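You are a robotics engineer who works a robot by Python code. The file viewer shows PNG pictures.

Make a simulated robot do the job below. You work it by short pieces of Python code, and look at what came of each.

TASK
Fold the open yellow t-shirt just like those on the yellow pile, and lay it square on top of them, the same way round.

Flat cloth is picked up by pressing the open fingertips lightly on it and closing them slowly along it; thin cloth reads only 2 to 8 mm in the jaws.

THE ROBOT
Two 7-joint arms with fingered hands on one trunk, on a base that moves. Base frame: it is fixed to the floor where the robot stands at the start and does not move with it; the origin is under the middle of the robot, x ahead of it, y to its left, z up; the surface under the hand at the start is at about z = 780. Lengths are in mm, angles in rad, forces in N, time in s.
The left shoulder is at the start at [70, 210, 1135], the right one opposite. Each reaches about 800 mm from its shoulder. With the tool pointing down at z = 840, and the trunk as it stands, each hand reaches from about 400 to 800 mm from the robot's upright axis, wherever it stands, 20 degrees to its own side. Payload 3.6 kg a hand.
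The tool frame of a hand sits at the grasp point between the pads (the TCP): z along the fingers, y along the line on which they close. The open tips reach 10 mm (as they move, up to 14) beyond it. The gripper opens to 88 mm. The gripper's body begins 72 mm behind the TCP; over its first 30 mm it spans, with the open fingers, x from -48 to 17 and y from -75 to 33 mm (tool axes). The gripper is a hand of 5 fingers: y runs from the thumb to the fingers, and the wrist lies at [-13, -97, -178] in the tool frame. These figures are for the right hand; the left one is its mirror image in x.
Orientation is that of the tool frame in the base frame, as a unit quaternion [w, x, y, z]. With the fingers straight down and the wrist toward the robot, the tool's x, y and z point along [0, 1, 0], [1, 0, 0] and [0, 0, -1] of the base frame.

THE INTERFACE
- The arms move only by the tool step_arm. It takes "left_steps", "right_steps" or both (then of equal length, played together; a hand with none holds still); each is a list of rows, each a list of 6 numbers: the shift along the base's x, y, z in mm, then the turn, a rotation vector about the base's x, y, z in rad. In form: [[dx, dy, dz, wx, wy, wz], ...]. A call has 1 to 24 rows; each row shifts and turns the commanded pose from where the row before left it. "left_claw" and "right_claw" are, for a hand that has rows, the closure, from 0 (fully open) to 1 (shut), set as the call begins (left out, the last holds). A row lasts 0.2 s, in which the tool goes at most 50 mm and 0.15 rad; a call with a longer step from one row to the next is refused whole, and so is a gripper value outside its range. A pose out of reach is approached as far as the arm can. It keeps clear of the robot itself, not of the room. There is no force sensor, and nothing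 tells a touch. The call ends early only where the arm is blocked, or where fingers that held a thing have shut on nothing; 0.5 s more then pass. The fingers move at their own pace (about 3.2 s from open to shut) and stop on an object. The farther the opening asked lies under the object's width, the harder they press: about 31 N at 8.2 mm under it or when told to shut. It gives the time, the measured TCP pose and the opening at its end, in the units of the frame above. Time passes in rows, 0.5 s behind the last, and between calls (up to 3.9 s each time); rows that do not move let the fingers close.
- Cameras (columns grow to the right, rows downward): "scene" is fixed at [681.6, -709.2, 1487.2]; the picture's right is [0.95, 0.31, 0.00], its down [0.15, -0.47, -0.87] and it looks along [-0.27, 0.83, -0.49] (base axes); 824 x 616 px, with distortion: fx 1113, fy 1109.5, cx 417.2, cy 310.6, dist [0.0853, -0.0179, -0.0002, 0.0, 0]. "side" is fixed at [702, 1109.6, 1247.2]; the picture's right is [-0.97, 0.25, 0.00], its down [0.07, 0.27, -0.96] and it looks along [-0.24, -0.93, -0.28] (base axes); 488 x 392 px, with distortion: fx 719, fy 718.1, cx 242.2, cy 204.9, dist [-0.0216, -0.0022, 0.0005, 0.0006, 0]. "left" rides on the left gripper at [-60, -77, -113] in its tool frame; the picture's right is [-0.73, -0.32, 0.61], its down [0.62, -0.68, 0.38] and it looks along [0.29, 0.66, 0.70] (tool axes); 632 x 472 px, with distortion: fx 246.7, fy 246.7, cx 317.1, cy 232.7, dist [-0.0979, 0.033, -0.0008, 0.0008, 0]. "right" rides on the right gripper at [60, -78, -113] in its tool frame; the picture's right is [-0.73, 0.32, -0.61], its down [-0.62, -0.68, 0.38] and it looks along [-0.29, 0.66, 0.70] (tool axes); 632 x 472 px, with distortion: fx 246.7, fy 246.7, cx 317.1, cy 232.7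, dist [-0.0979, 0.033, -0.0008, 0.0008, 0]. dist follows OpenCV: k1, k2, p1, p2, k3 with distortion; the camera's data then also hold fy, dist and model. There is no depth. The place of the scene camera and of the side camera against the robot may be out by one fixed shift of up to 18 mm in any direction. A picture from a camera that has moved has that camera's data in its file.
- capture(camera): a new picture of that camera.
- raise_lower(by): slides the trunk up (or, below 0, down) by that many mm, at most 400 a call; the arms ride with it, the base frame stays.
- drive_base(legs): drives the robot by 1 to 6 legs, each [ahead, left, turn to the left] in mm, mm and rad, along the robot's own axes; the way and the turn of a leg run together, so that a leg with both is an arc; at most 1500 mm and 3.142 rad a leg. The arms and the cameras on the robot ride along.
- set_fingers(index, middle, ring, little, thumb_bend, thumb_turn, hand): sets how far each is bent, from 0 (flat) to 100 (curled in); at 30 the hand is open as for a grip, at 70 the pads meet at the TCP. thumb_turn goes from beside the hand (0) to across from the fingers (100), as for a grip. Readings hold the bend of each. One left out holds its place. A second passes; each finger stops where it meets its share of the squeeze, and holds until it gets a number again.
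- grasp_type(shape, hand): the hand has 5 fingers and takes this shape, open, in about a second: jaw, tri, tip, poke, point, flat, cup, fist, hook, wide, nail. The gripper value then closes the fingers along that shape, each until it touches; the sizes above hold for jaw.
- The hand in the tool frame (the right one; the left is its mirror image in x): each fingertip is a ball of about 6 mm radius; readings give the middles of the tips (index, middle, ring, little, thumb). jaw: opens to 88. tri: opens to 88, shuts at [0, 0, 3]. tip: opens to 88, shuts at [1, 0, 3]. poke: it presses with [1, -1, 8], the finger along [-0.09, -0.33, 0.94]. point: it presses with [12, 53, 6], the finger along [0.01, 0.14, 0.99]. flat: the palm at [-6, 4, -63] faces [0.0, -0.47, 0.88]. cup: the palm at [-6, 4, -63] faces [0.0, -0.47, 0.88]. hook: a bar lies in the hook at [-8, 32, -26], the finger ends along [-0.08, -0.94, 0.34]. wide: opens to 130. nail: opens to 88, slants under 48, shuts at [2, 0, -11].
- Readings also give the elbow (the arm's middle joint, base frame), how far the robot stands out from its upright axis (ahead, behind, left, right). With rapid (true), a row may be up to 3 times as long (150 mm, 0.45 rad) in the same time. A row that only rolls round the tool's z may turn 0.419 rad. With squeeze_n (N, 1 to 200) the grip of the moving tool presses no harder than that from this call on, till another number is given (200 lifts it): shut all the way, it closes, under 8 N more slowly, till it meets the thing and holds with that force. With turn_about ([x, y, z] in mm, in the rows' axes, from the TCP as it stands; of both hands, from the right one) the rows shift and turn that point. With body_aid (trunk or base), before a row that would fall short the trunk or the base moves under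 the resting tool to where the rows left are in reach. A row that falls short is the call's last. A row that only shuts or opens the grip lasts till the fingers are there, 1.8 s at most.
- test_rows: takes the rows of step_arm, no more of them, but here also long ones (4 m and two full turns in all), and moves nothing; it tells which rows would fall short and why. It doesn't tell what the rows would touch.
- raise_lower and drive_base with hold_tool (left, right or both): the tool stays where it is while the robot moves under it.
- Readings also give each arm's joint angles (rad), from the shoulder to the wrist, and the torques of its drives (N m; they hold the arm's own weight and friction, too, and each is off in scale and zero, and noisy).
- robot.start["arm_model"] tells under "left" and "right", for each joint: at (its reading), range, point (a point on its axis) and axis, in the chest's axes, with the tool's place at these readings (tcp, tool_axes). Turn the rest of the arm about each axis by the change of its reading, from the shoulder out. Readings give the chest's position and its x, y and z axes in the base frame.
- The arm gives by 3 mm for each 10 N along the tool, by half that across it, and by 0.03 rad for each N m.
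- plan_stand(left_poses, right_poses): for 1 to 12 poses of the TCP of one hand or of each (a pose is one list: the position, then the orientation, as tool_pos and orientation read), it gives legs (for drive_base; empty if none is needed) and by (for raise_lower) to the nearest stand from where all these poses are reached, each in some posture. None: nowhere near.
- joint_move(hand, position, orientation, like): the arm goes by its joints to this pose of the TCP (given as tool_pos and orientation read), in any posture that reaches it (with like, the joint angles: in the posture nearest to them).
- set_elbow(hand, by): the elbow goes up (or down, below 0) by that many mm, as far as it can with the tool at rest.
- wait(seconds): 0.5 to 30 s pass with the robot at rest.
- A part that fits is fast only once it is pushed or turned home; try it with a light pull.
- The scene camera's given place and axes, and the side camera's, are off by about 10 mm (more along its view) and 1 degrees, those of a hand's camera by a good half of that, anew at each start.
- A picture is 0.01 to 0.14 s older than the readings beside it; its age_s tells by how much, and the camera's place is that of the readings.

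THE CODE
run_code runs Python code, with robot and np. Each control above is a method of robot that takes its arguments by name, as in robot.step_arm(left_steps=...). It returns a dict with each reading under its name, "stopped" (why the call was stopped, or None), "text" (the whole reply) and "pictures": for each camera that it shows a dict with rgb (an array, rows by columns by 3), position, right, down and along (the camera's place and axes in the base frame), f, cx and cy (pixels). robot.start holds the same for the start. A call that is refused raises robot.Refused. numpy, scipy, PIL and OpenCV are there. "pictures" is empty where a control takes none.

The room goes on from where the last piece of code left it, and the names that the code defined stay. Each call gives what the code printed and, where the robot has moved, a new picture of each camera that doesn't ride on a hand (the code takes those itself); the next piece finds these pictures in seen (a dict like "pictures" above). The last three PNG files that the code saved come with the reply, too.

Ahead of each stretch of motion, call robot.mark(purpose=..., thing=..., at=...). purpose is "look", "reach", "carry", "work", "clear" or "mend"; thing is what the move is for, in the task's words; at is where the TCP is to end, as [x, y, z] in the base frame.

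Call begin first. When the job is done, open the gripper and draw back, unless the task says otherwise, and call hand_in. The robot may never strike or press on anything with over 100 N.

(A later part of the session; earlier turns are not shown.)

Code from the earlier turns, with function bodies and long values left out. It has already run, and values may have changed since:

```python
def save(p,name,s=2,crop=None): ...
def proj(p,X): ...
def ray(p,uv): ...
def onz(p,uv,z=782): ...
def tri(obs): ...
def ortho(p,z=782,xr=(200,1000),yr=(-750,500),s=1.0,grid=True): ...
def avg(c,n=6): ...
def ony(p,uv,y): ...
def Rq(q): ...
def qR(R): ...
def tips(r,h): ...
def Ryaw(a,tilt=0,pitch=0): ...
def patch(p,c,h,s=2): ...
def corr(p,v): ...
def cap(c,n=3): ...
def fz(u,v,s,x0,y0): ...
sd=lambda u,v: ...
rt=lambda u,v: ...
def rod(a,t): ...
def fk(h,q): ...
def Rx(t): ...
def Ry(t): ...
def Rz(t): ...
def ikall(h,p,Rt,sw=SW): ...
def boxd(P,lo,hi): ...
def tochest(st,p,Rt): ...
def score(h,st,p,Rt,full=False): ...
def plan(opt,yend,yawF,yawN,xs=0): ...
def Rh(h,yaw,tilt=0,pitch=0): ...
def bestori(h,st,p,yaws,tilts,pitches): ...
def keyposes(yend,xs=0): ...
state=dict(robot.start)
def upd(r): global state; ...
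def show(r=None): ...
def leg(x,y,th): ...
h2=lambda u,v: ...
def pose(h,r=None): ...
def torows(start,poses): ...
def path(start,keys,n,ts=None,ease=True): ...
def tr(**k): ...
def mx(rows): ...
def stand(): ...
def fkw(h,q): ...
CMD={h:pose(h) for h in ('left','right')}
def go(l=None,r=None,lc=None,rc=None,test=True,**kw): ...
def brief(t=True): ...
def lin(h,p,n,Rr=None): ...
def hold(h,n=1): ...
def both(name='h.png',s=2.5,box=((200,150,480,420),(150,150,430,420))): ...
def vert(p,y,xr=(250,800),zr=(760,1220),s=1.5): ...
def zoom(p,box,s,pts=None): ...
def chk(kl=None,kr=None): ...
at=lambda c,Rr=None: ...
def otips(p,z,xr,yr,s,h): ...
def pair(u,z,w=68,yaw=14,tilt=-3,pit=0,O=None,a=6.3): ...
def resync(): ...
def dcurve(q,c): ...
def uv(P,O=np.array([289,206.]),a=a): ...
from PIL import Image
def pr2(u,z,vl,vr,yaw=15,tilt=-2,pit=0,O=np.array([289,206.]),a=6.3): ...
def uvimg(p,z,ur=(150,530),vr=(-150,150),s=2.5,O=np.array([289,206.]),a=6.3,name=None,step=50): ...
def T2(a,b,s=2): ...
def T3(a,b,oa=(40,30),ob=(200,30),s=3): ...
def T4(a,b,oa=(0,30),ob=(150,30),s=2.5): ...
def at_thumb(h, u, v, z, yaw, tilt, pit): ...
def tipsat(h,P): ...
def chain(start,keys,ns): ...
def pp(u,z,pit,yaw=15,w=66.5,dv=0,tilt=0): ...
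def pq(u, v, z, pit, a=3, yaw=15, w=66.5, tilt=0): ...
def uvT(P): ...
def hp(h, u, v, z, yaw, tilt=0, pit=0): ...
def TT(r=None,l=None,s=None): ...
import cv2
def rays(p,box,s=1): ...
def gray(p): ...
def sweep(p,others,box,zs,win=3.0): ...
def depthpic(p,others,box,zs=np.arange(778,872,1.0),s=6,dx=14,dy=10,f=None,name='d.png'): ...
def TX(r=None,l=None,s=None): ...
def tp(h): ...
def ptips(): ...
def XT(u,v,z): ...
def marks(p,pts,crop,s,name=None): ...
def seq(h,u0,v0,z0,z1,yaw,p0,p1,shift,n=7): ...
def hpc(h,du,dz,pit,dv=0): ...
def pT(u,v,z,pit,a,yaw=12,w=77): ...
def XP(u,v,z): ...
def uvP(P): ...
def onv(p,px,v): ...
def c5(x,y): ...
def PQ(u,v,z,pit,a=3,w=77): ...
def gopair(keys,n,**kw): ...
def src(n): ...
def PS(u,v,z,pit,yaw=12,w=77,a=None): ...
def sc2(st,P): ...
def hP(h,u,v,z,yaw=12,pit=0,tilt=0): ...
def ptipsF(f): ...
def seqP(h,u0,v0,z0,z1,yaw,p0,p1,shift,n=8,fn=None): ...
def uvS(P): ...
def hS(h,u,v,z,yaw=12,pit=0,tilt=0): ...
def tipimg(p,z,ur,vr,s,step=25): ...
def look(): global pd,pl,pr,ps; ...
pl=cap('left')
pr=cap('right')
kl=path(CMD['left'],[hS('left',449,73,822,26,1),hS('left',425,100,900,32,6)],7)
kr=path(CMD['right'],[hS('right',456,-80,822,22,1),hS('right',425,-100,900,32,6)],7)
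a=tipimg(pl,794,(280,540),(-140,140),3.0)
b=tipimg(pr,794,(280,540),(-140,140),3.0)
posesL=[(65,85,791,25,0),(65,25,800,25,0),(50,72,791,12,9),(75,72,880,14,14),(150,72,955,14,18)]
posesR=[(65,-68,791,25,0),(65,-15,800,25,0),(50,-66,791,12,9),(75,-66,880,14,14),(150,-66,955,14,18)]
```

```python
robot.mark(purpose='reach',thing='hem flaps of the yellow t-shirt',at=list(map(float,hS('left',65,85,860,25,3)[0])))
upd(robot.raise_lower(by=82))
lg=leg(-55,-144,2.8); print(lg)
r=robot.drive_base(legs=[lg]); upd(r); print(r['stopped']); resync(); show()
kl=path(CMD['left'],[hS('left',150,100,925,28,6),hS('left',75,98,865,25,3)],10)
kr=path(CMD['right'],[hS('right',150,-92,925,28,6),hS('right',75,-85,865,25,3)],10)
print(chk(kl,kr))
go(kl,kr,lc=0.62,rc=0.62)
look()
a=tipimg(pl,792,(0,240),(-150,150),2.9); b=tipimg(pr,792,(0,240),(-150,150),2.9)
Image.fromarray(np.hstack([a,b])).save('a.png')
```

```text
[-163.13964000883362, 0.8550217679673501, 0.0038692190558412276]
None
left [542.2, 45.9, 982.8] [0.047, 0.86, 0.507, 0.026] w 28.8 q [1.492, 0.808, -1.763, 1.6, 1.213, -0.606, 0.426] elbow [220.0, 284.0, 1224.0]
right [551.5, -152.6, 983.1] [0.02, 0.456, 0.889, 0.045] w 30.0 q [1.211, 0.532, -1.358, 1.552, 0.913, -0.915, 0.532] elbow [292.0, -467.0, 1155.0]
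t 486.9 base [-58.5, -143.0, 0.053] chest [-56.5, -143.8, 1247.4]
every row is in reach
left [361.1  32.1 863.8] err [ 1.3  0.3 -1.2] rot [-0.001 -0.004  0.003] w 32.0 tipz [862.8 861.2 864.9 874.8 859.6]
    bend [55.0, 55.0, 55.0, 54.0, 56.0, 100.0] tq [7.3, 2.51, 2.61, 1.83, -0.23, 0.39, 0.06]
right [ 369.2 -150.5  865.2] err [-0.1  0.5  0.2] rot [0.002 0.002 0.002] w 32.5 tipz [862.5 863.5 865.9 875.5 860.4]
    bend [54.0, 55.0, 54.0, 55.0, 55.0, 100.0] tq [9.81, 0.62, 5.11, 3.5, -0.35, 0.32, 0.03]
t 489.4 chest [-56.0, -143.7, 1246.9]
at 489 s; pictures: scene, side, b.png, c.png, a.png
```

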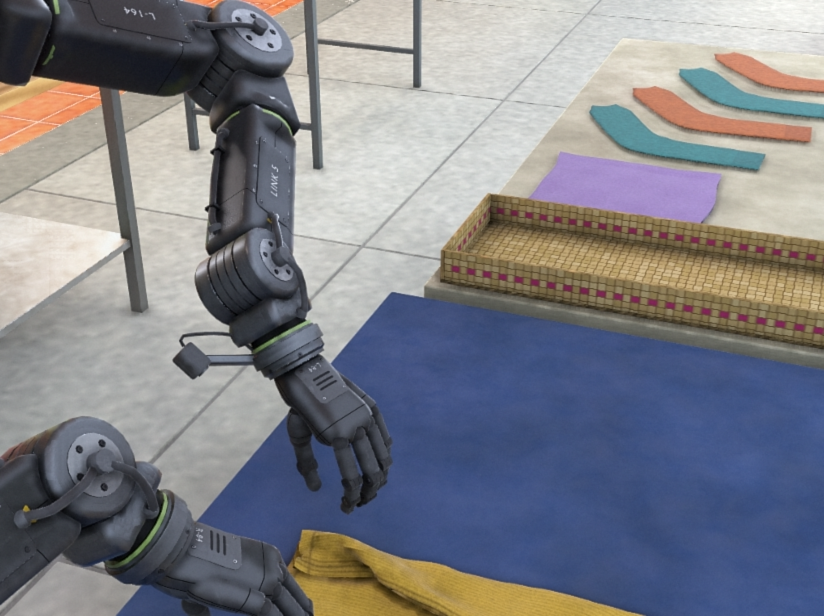

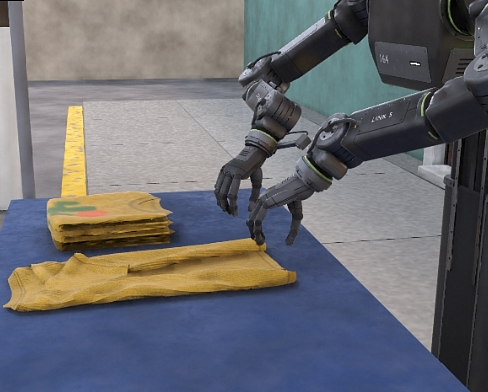

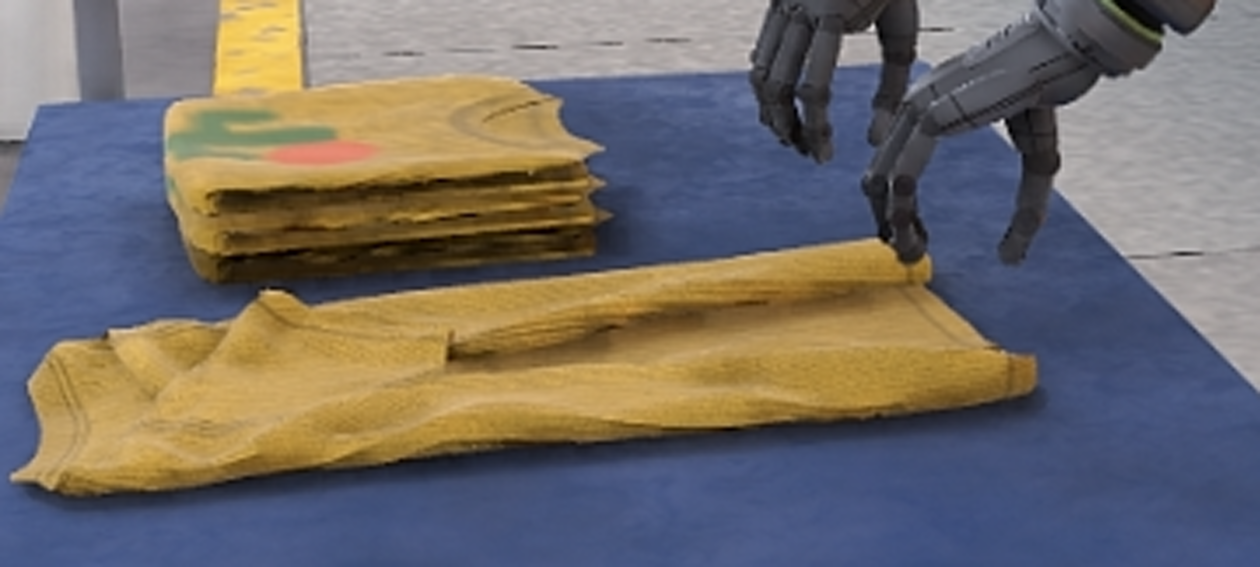

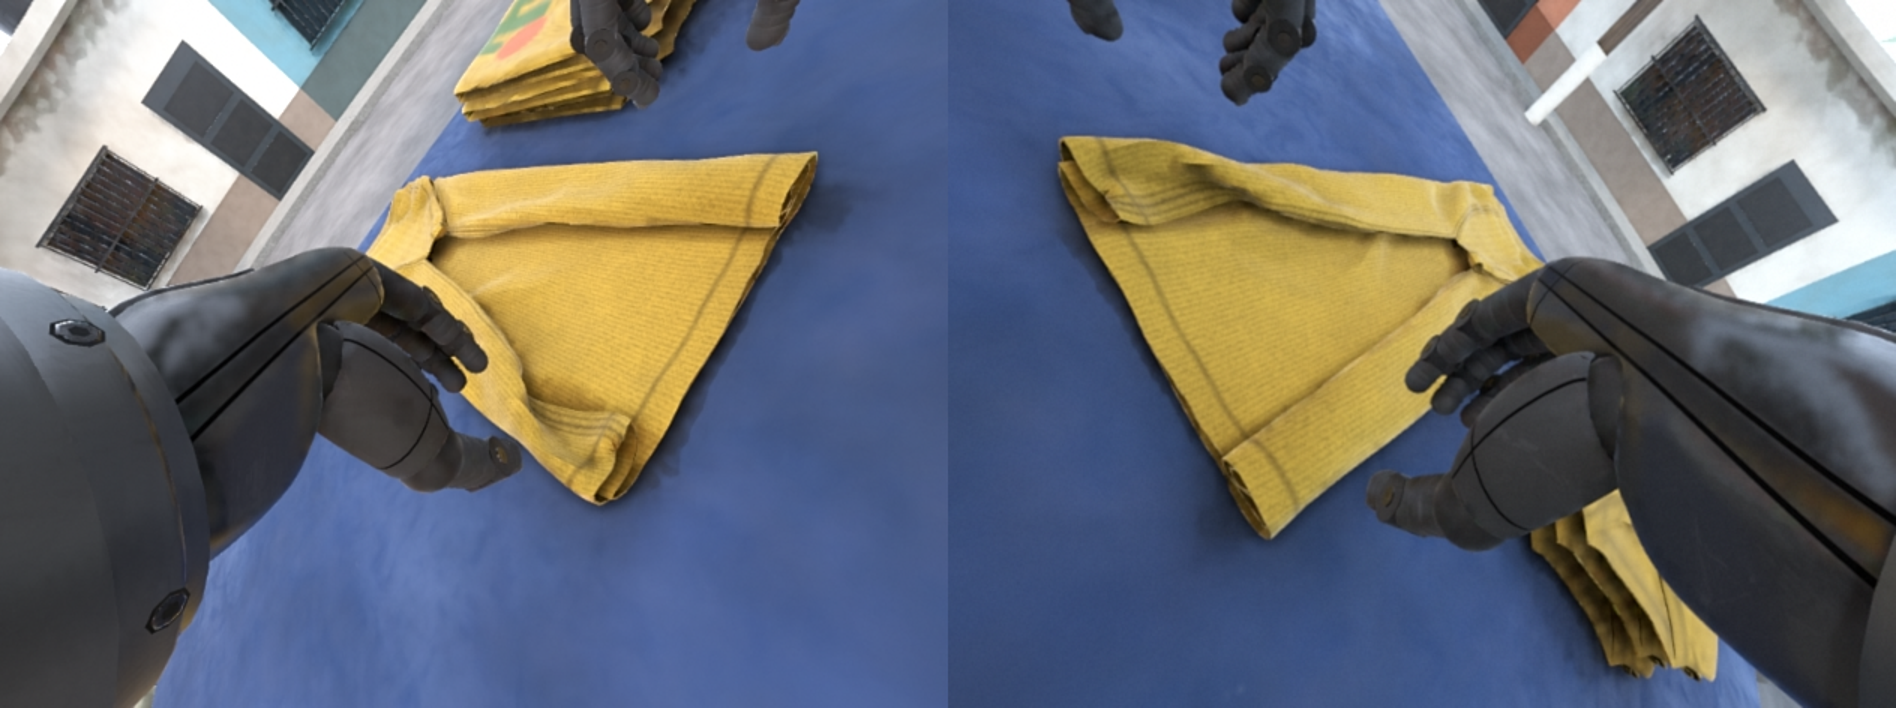

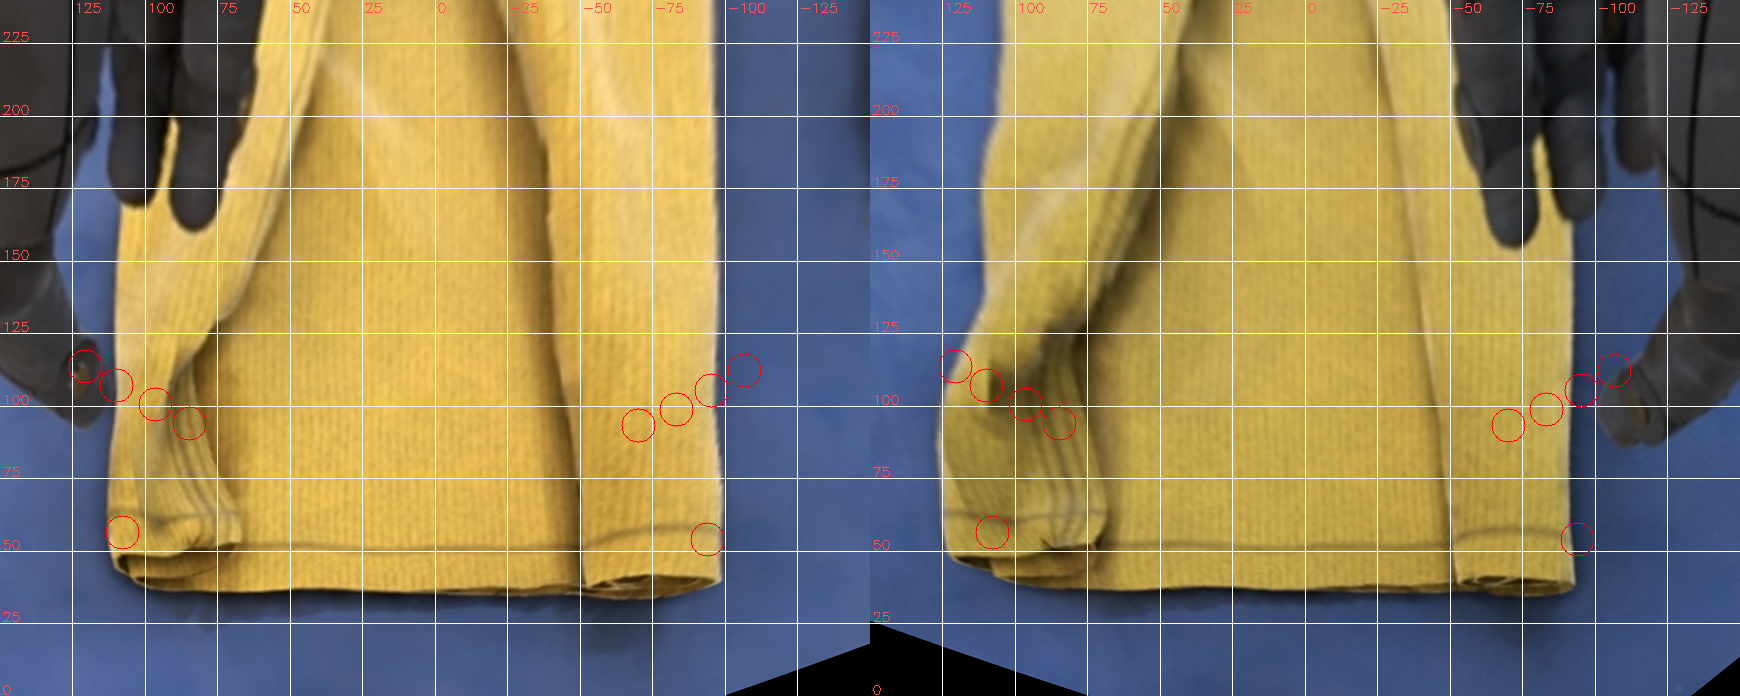

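```python
def z2(p,c,s): 
    im=np.uint8(p['rgb'])[c[1]:c[3],c[0]:c[2]]; im=np.uint8(255*(im/255.)**0.8)
    return cv2.resize(im,None,fx=s,fy=s,interpolation=cv2.INTER_CUBIC)
Image.fromarray(np.hstack([z2(pr,(165,270,255,370),9),z2(pl,(470,85,560,185),9)])).save('a.png')
Image.fromarray(np.hstack([z2(pl,(335,245,435,345),9),z2(pr,(65,80,165,180),9)])).save('b.png')
Image.fromarray(z2(pl,(250,90,560,300),5)).save('c.png')
```

```text
at 489 s; pictures: a.png, b.png, c.png
```

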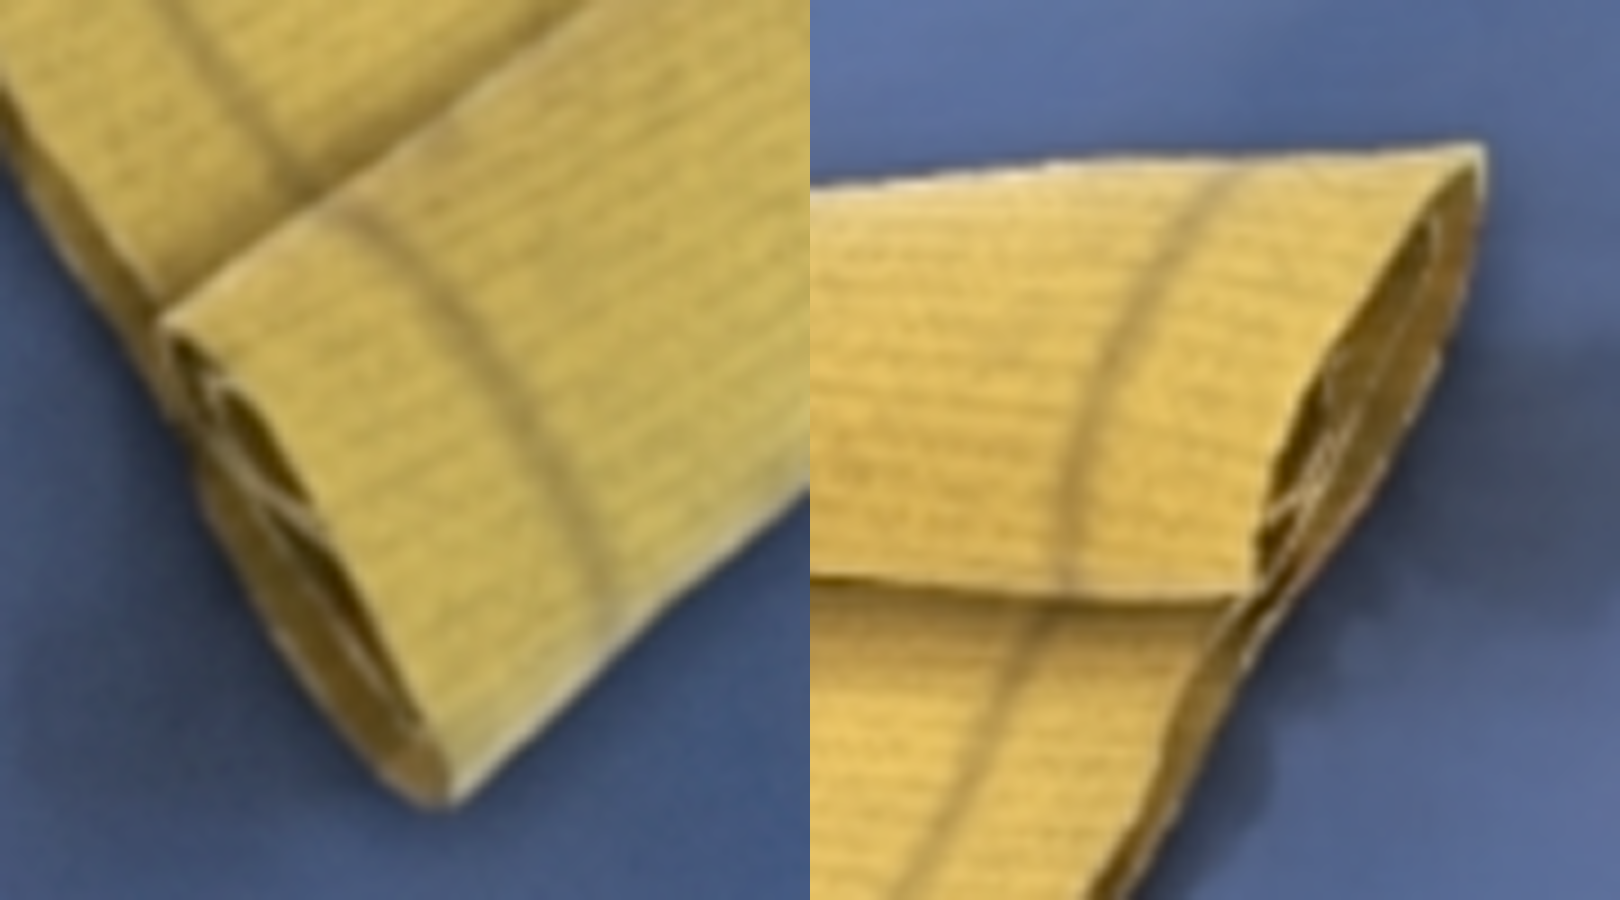

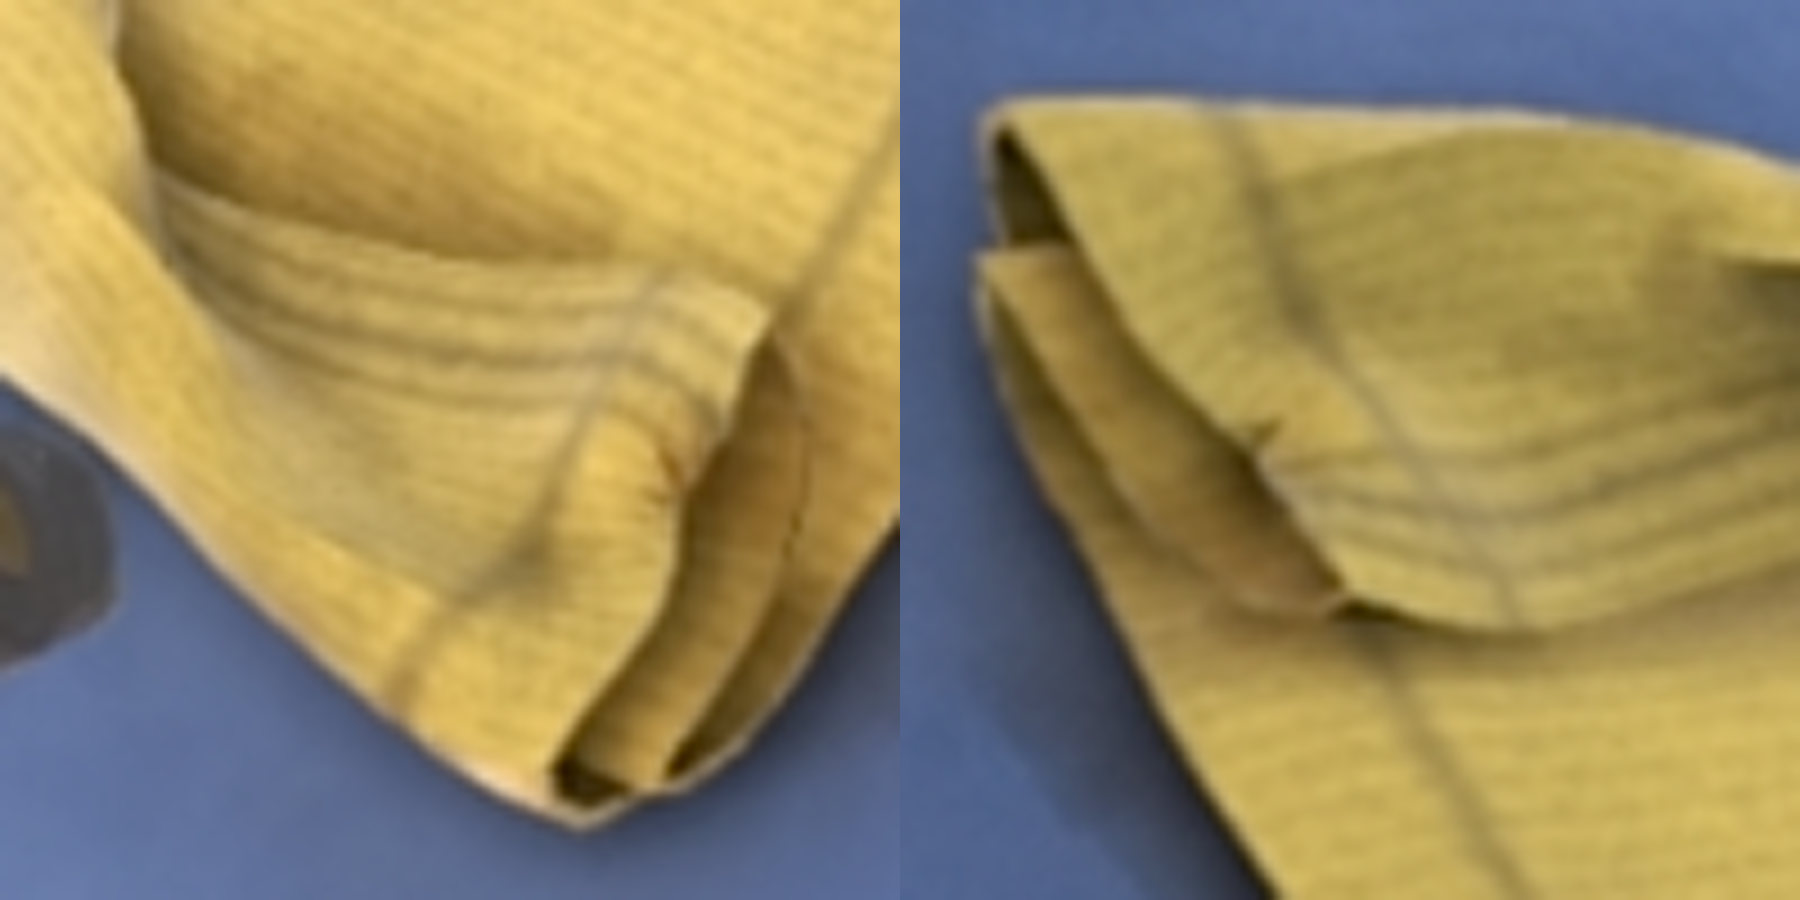

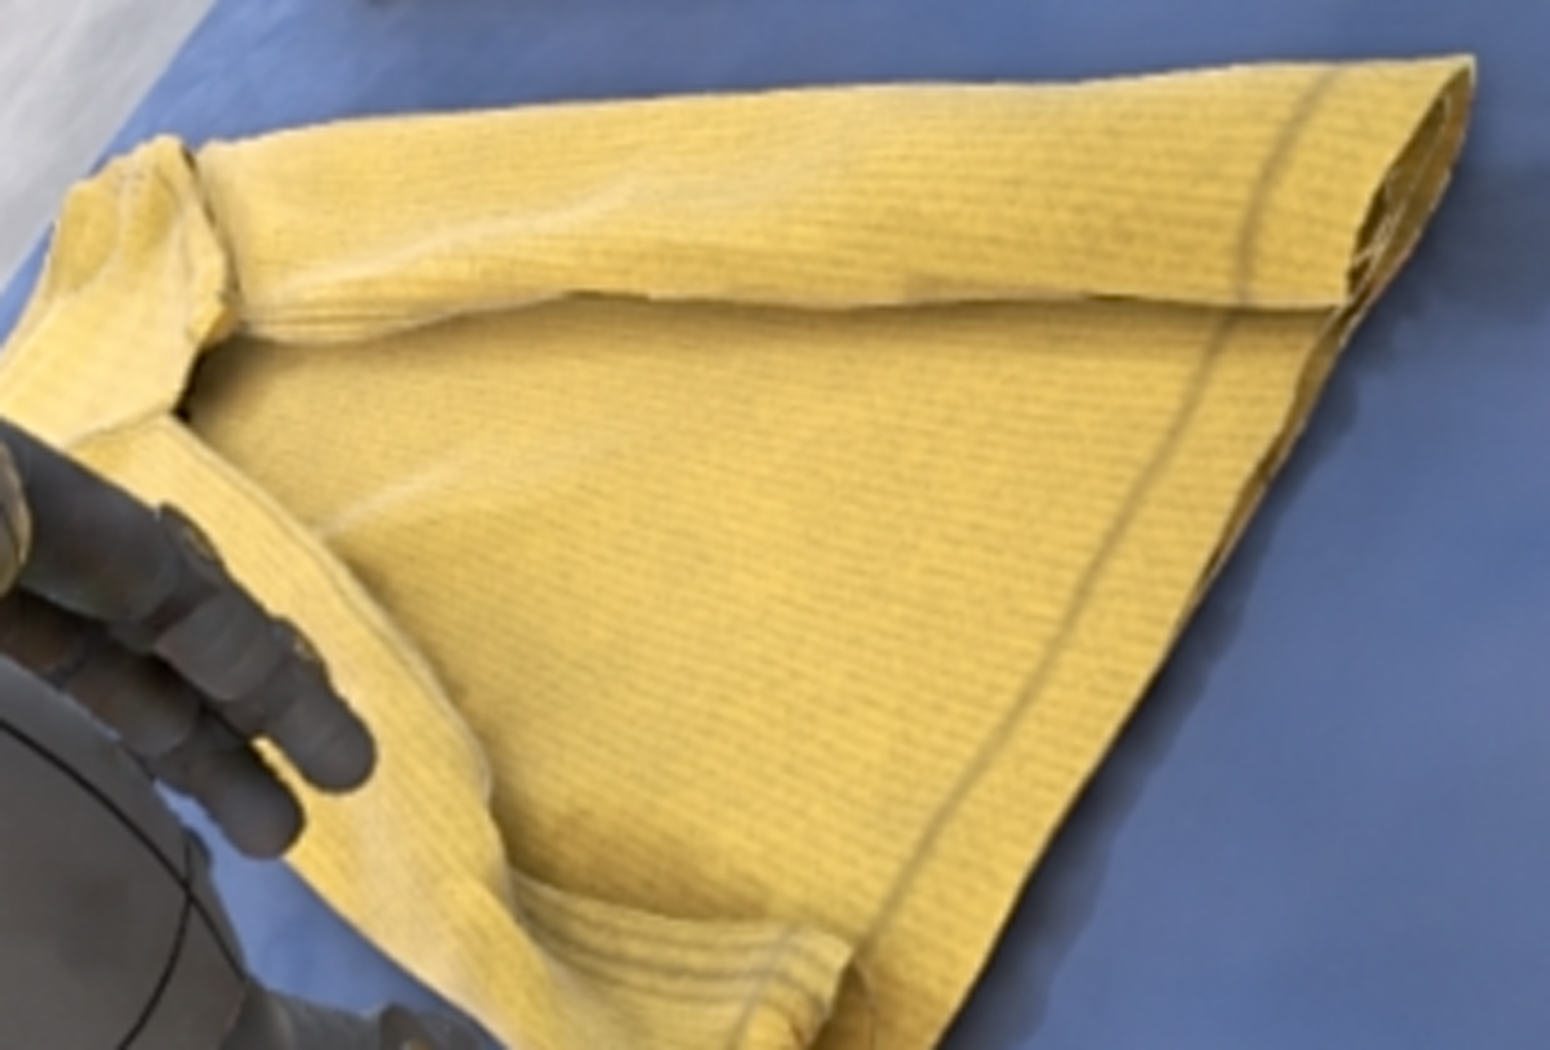

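```python
robot.mark(purpose='reach',thing='hem flaps of the yellow t-shirt',at=list(map(float,hS('left',79,87,793,25,0)[0])))
kl=path(CMD['left'],[hS('left',78,86,820,25,0),hS('left',78,86,793.5,25,0)],7)
kr=path(CMD['right'],[hS('right',77,-61,820,25,0),hS('right',77,-61,794,25,0)],7)
go(kl,kr)
ptipsF(uvS)
pl=cap('left');pr=cap('right')
Image.fromarray(np.hstack([z2(pl,(250,190,450,370),4),z2(pr,(180,190,380,370),4)])).save('a.png')
Image.fromarray(np.hstack([z2(pr,(60,20,300,220),3.5),z2(pl,(330,20,570,220),3.5)])).save('b.png')
```

```text
left [364.9  19.6 793.9] err [ 1.5 -0.4  0.4] rot [-0.001 -0.003  0.001] w 33.2 tipz [791.8 791.8 793.8 803.6 792. ]
    bend [55.0, 56.0, 55.0, 54.0, 55.0, 100.0] tq [7.18, 1.78, 2.1, 1.64, -0.05, 0.42, 0.12]
right [ 369.9 -126.3  795.8] err [-0.2  0.6  1.8] rot [0.001 0.002 0.003] w 32.8 tipz [791.9 793.  795.3 804.8 793.9]
    bend [54.0, 56.0, 55.0, 55.0, 55.0, 100.0] tq [9.03, -0.06, 3.34, 2.96, 0.11, 0.09, -0.07]
t 491.4 chest [-56.8, -143.7, 1247.1]
left [(96.9, 71.8, 791.8), (103.1, 84.8, 791.8), (110.2, 97.2, 793.8), (117.4, 107.5, 803.6), (57.5, 95.6, 792.0)]
right [(95.0, -46.2, 791.9), (100.6, -59.1, 793.0), (107.2, -71.1, 795.3), (114.7, -82.3, 804.8), (56.2, -70.5, 793.9)]
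at 492 s; pictures: scene, side, a.png, b.png
```

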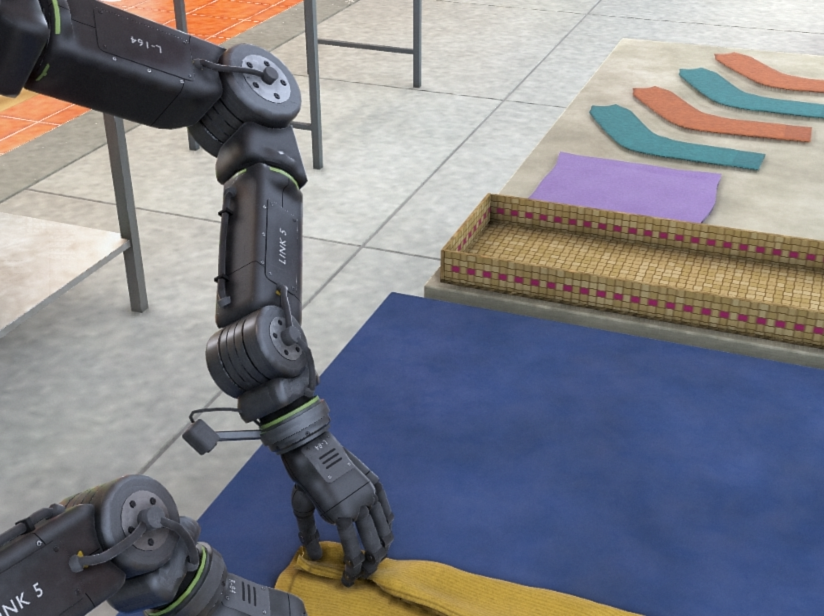

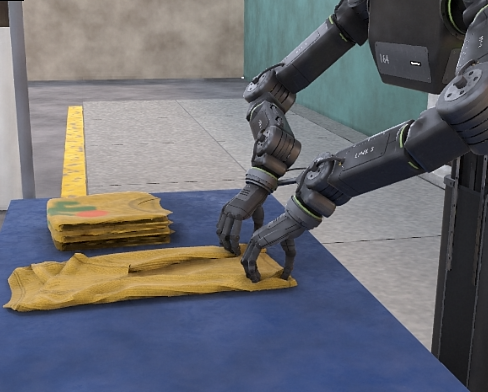

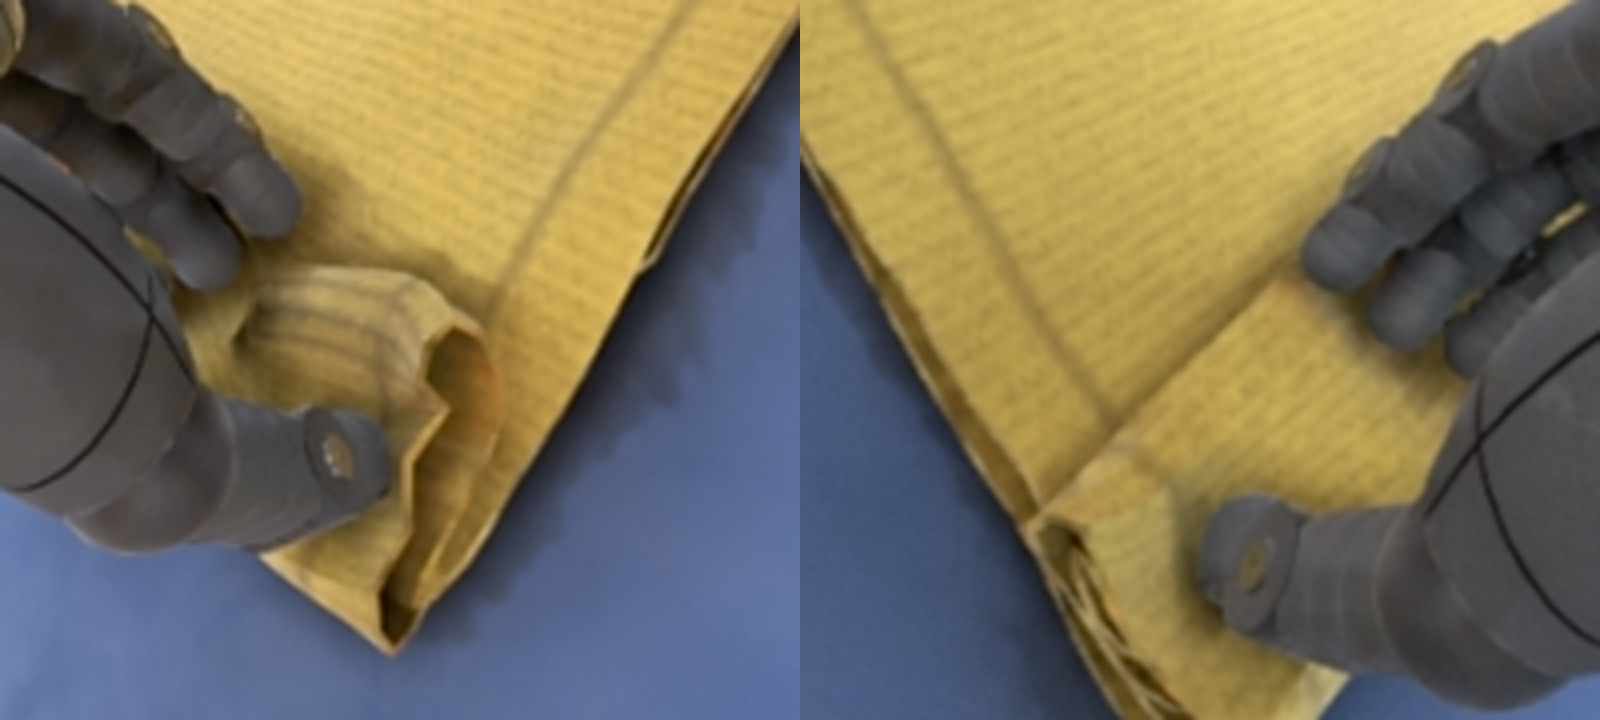

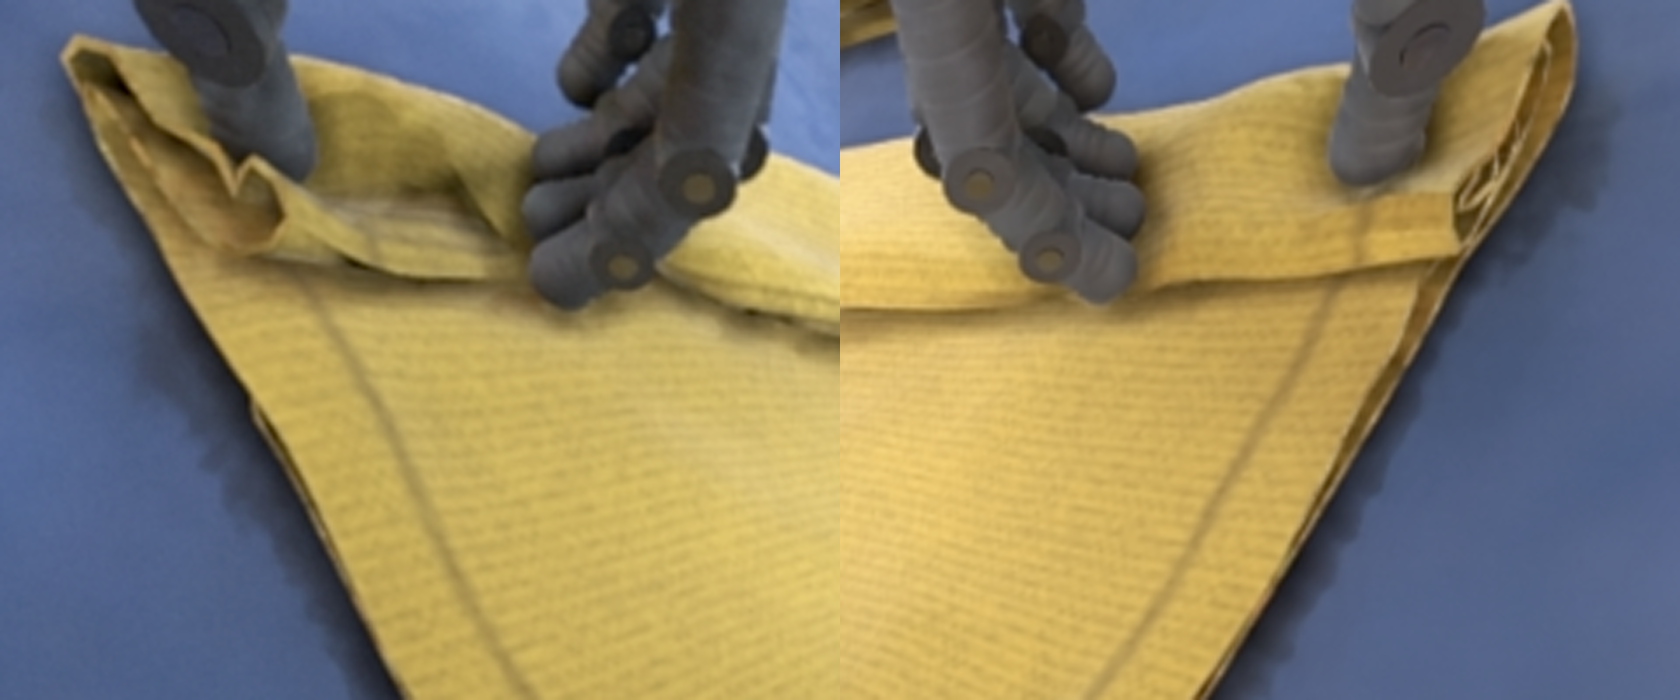

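```python
kl=[hS('left',78,86,792.3,25,0)]*7; kr=[hS('right',77,-61,793,25,0)]*7
go(kl,kr,lc=1,rc=1)
robot.mark(purpose='work',thing='hem flaps of the yellow t-shirt',at=list(map(float,hS('right',72,-25,842,25,3)[0])))
kl=path(CMD['left'],[hS('left',75,84,812,25,2)],6)
kr=path(CMD['right'],[hS('right',74,-55,818,25,2),hS('right',72,-35,840,25,3)],6)
go(kl,kr)
pl=cap('left');pr=cap('right')
Image.fromarray(np.hstack([z2(pl,(250,190,450,400),4),z2(pr,(140,190,340,400),4)])).save('a.png')
Image.fromarray(np.hstack([z2(pr,(40,20,280,260),3.5),z2(pl,(330,20,570,260),3.5)])).save('b.png')
```

```text
left [364.2  19.9 791.5] err [ 0.8 -0.1 -0.8] rot [0.    0.    0.001] w 0.0 tipz [791.5 791.3 790.7 801.4 794.3]
    bend [73.0, 68.0, 71.0, 71.0, 76.0, 100.0] tq [8.4, 2.18, 2.35, 1.95, -0.11, 0.26, 0.04]
right [ 369.5 -125.8  795. ] err [-0.6  1.1  2. ] rot [0.001 0.002 0.003] w 0.0 tipz [791.1 792.  794.9 805.2 791.7]
    bend [70.0, 71.0, 72.0, 72.0, 70.0, 100.0] tq [8.51, 1.01, 3.17, 2.66, -0.11, -0.08, -0.03]
t 494.3 chest [-56.9, -143.6, 1246.9]
left [362.7  18.4 810.7] err [ 2.2  0.6 -1.3] rot [0.002 0.003 0.003] w 0.0 tipz [811.3 810.8 810.4 820.7 813.8]
    bend [74.0, 68.0, 71.0, 71.0, 76.0, 100.0] tq [7.66, 2.24, 2.76, 2.33, -0.28, 0.18, 0.12]
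right [ 363.8 -100.9  840.3] err [0.1 0.3 0.3] rot [0.001 0.003 0.004] w 0.0 tipz [836.6 837.6 840.1 850.5 836.7]
    bend [70.0, 70.0, 72.0, 72.0, 70.0, 100.0] tq [9.91, -0.83, 4.68, 4.51, -0.41, 0.18, 0.03]
t 496.1 chest [-55.8, -143.4, 1247.8]
at 496 s; pictures: scene, side, a.png, b.png
```

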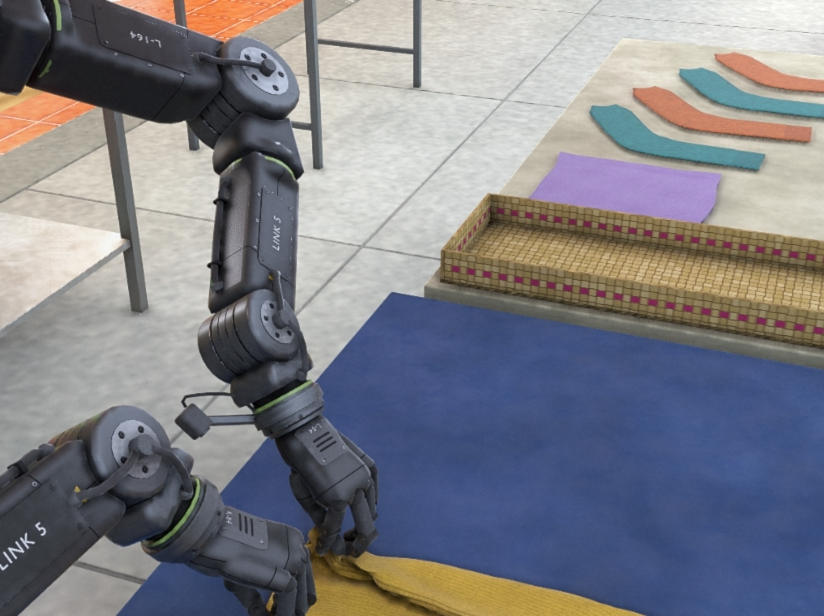

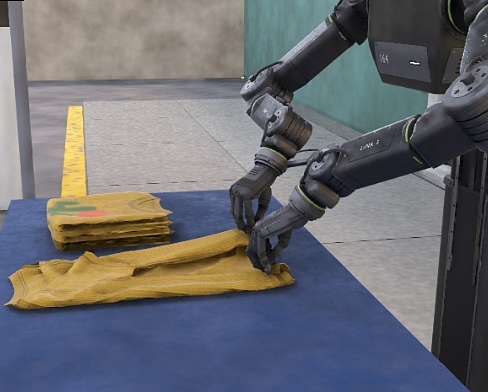

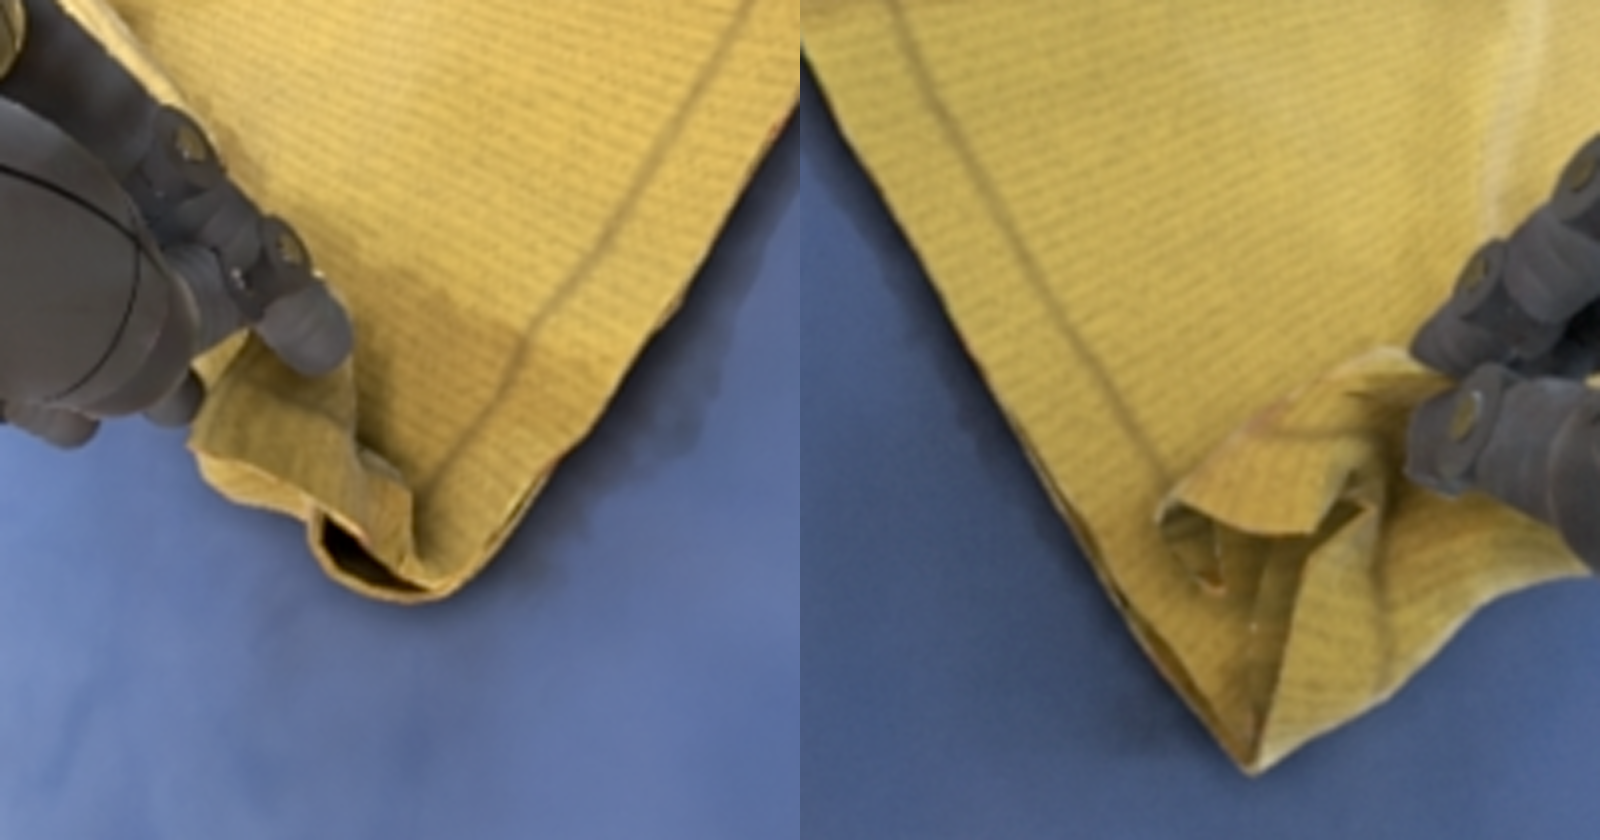

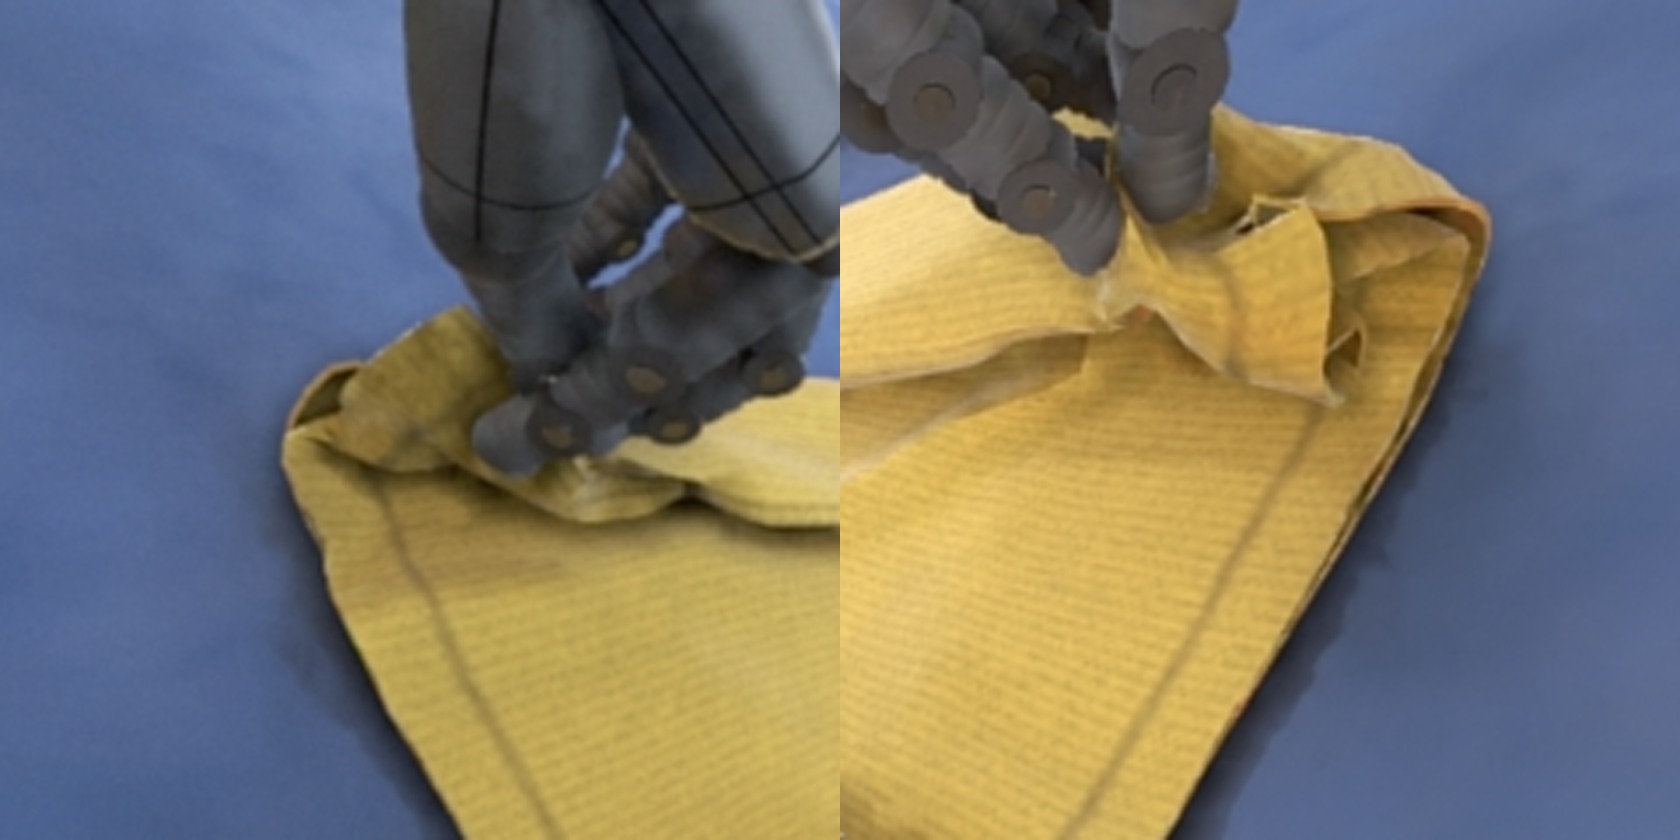

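```python
look()
a=tipimg(pl,792,(0,300),(-150,150),2.6); b=tipimg(pr,792,(0,300),(-150,150),2.6)
Image.fromarray(np.hstack([a,b])).save('a.png')
```

```text
at 496 s; pictures: b.png, c.png, a.png
```

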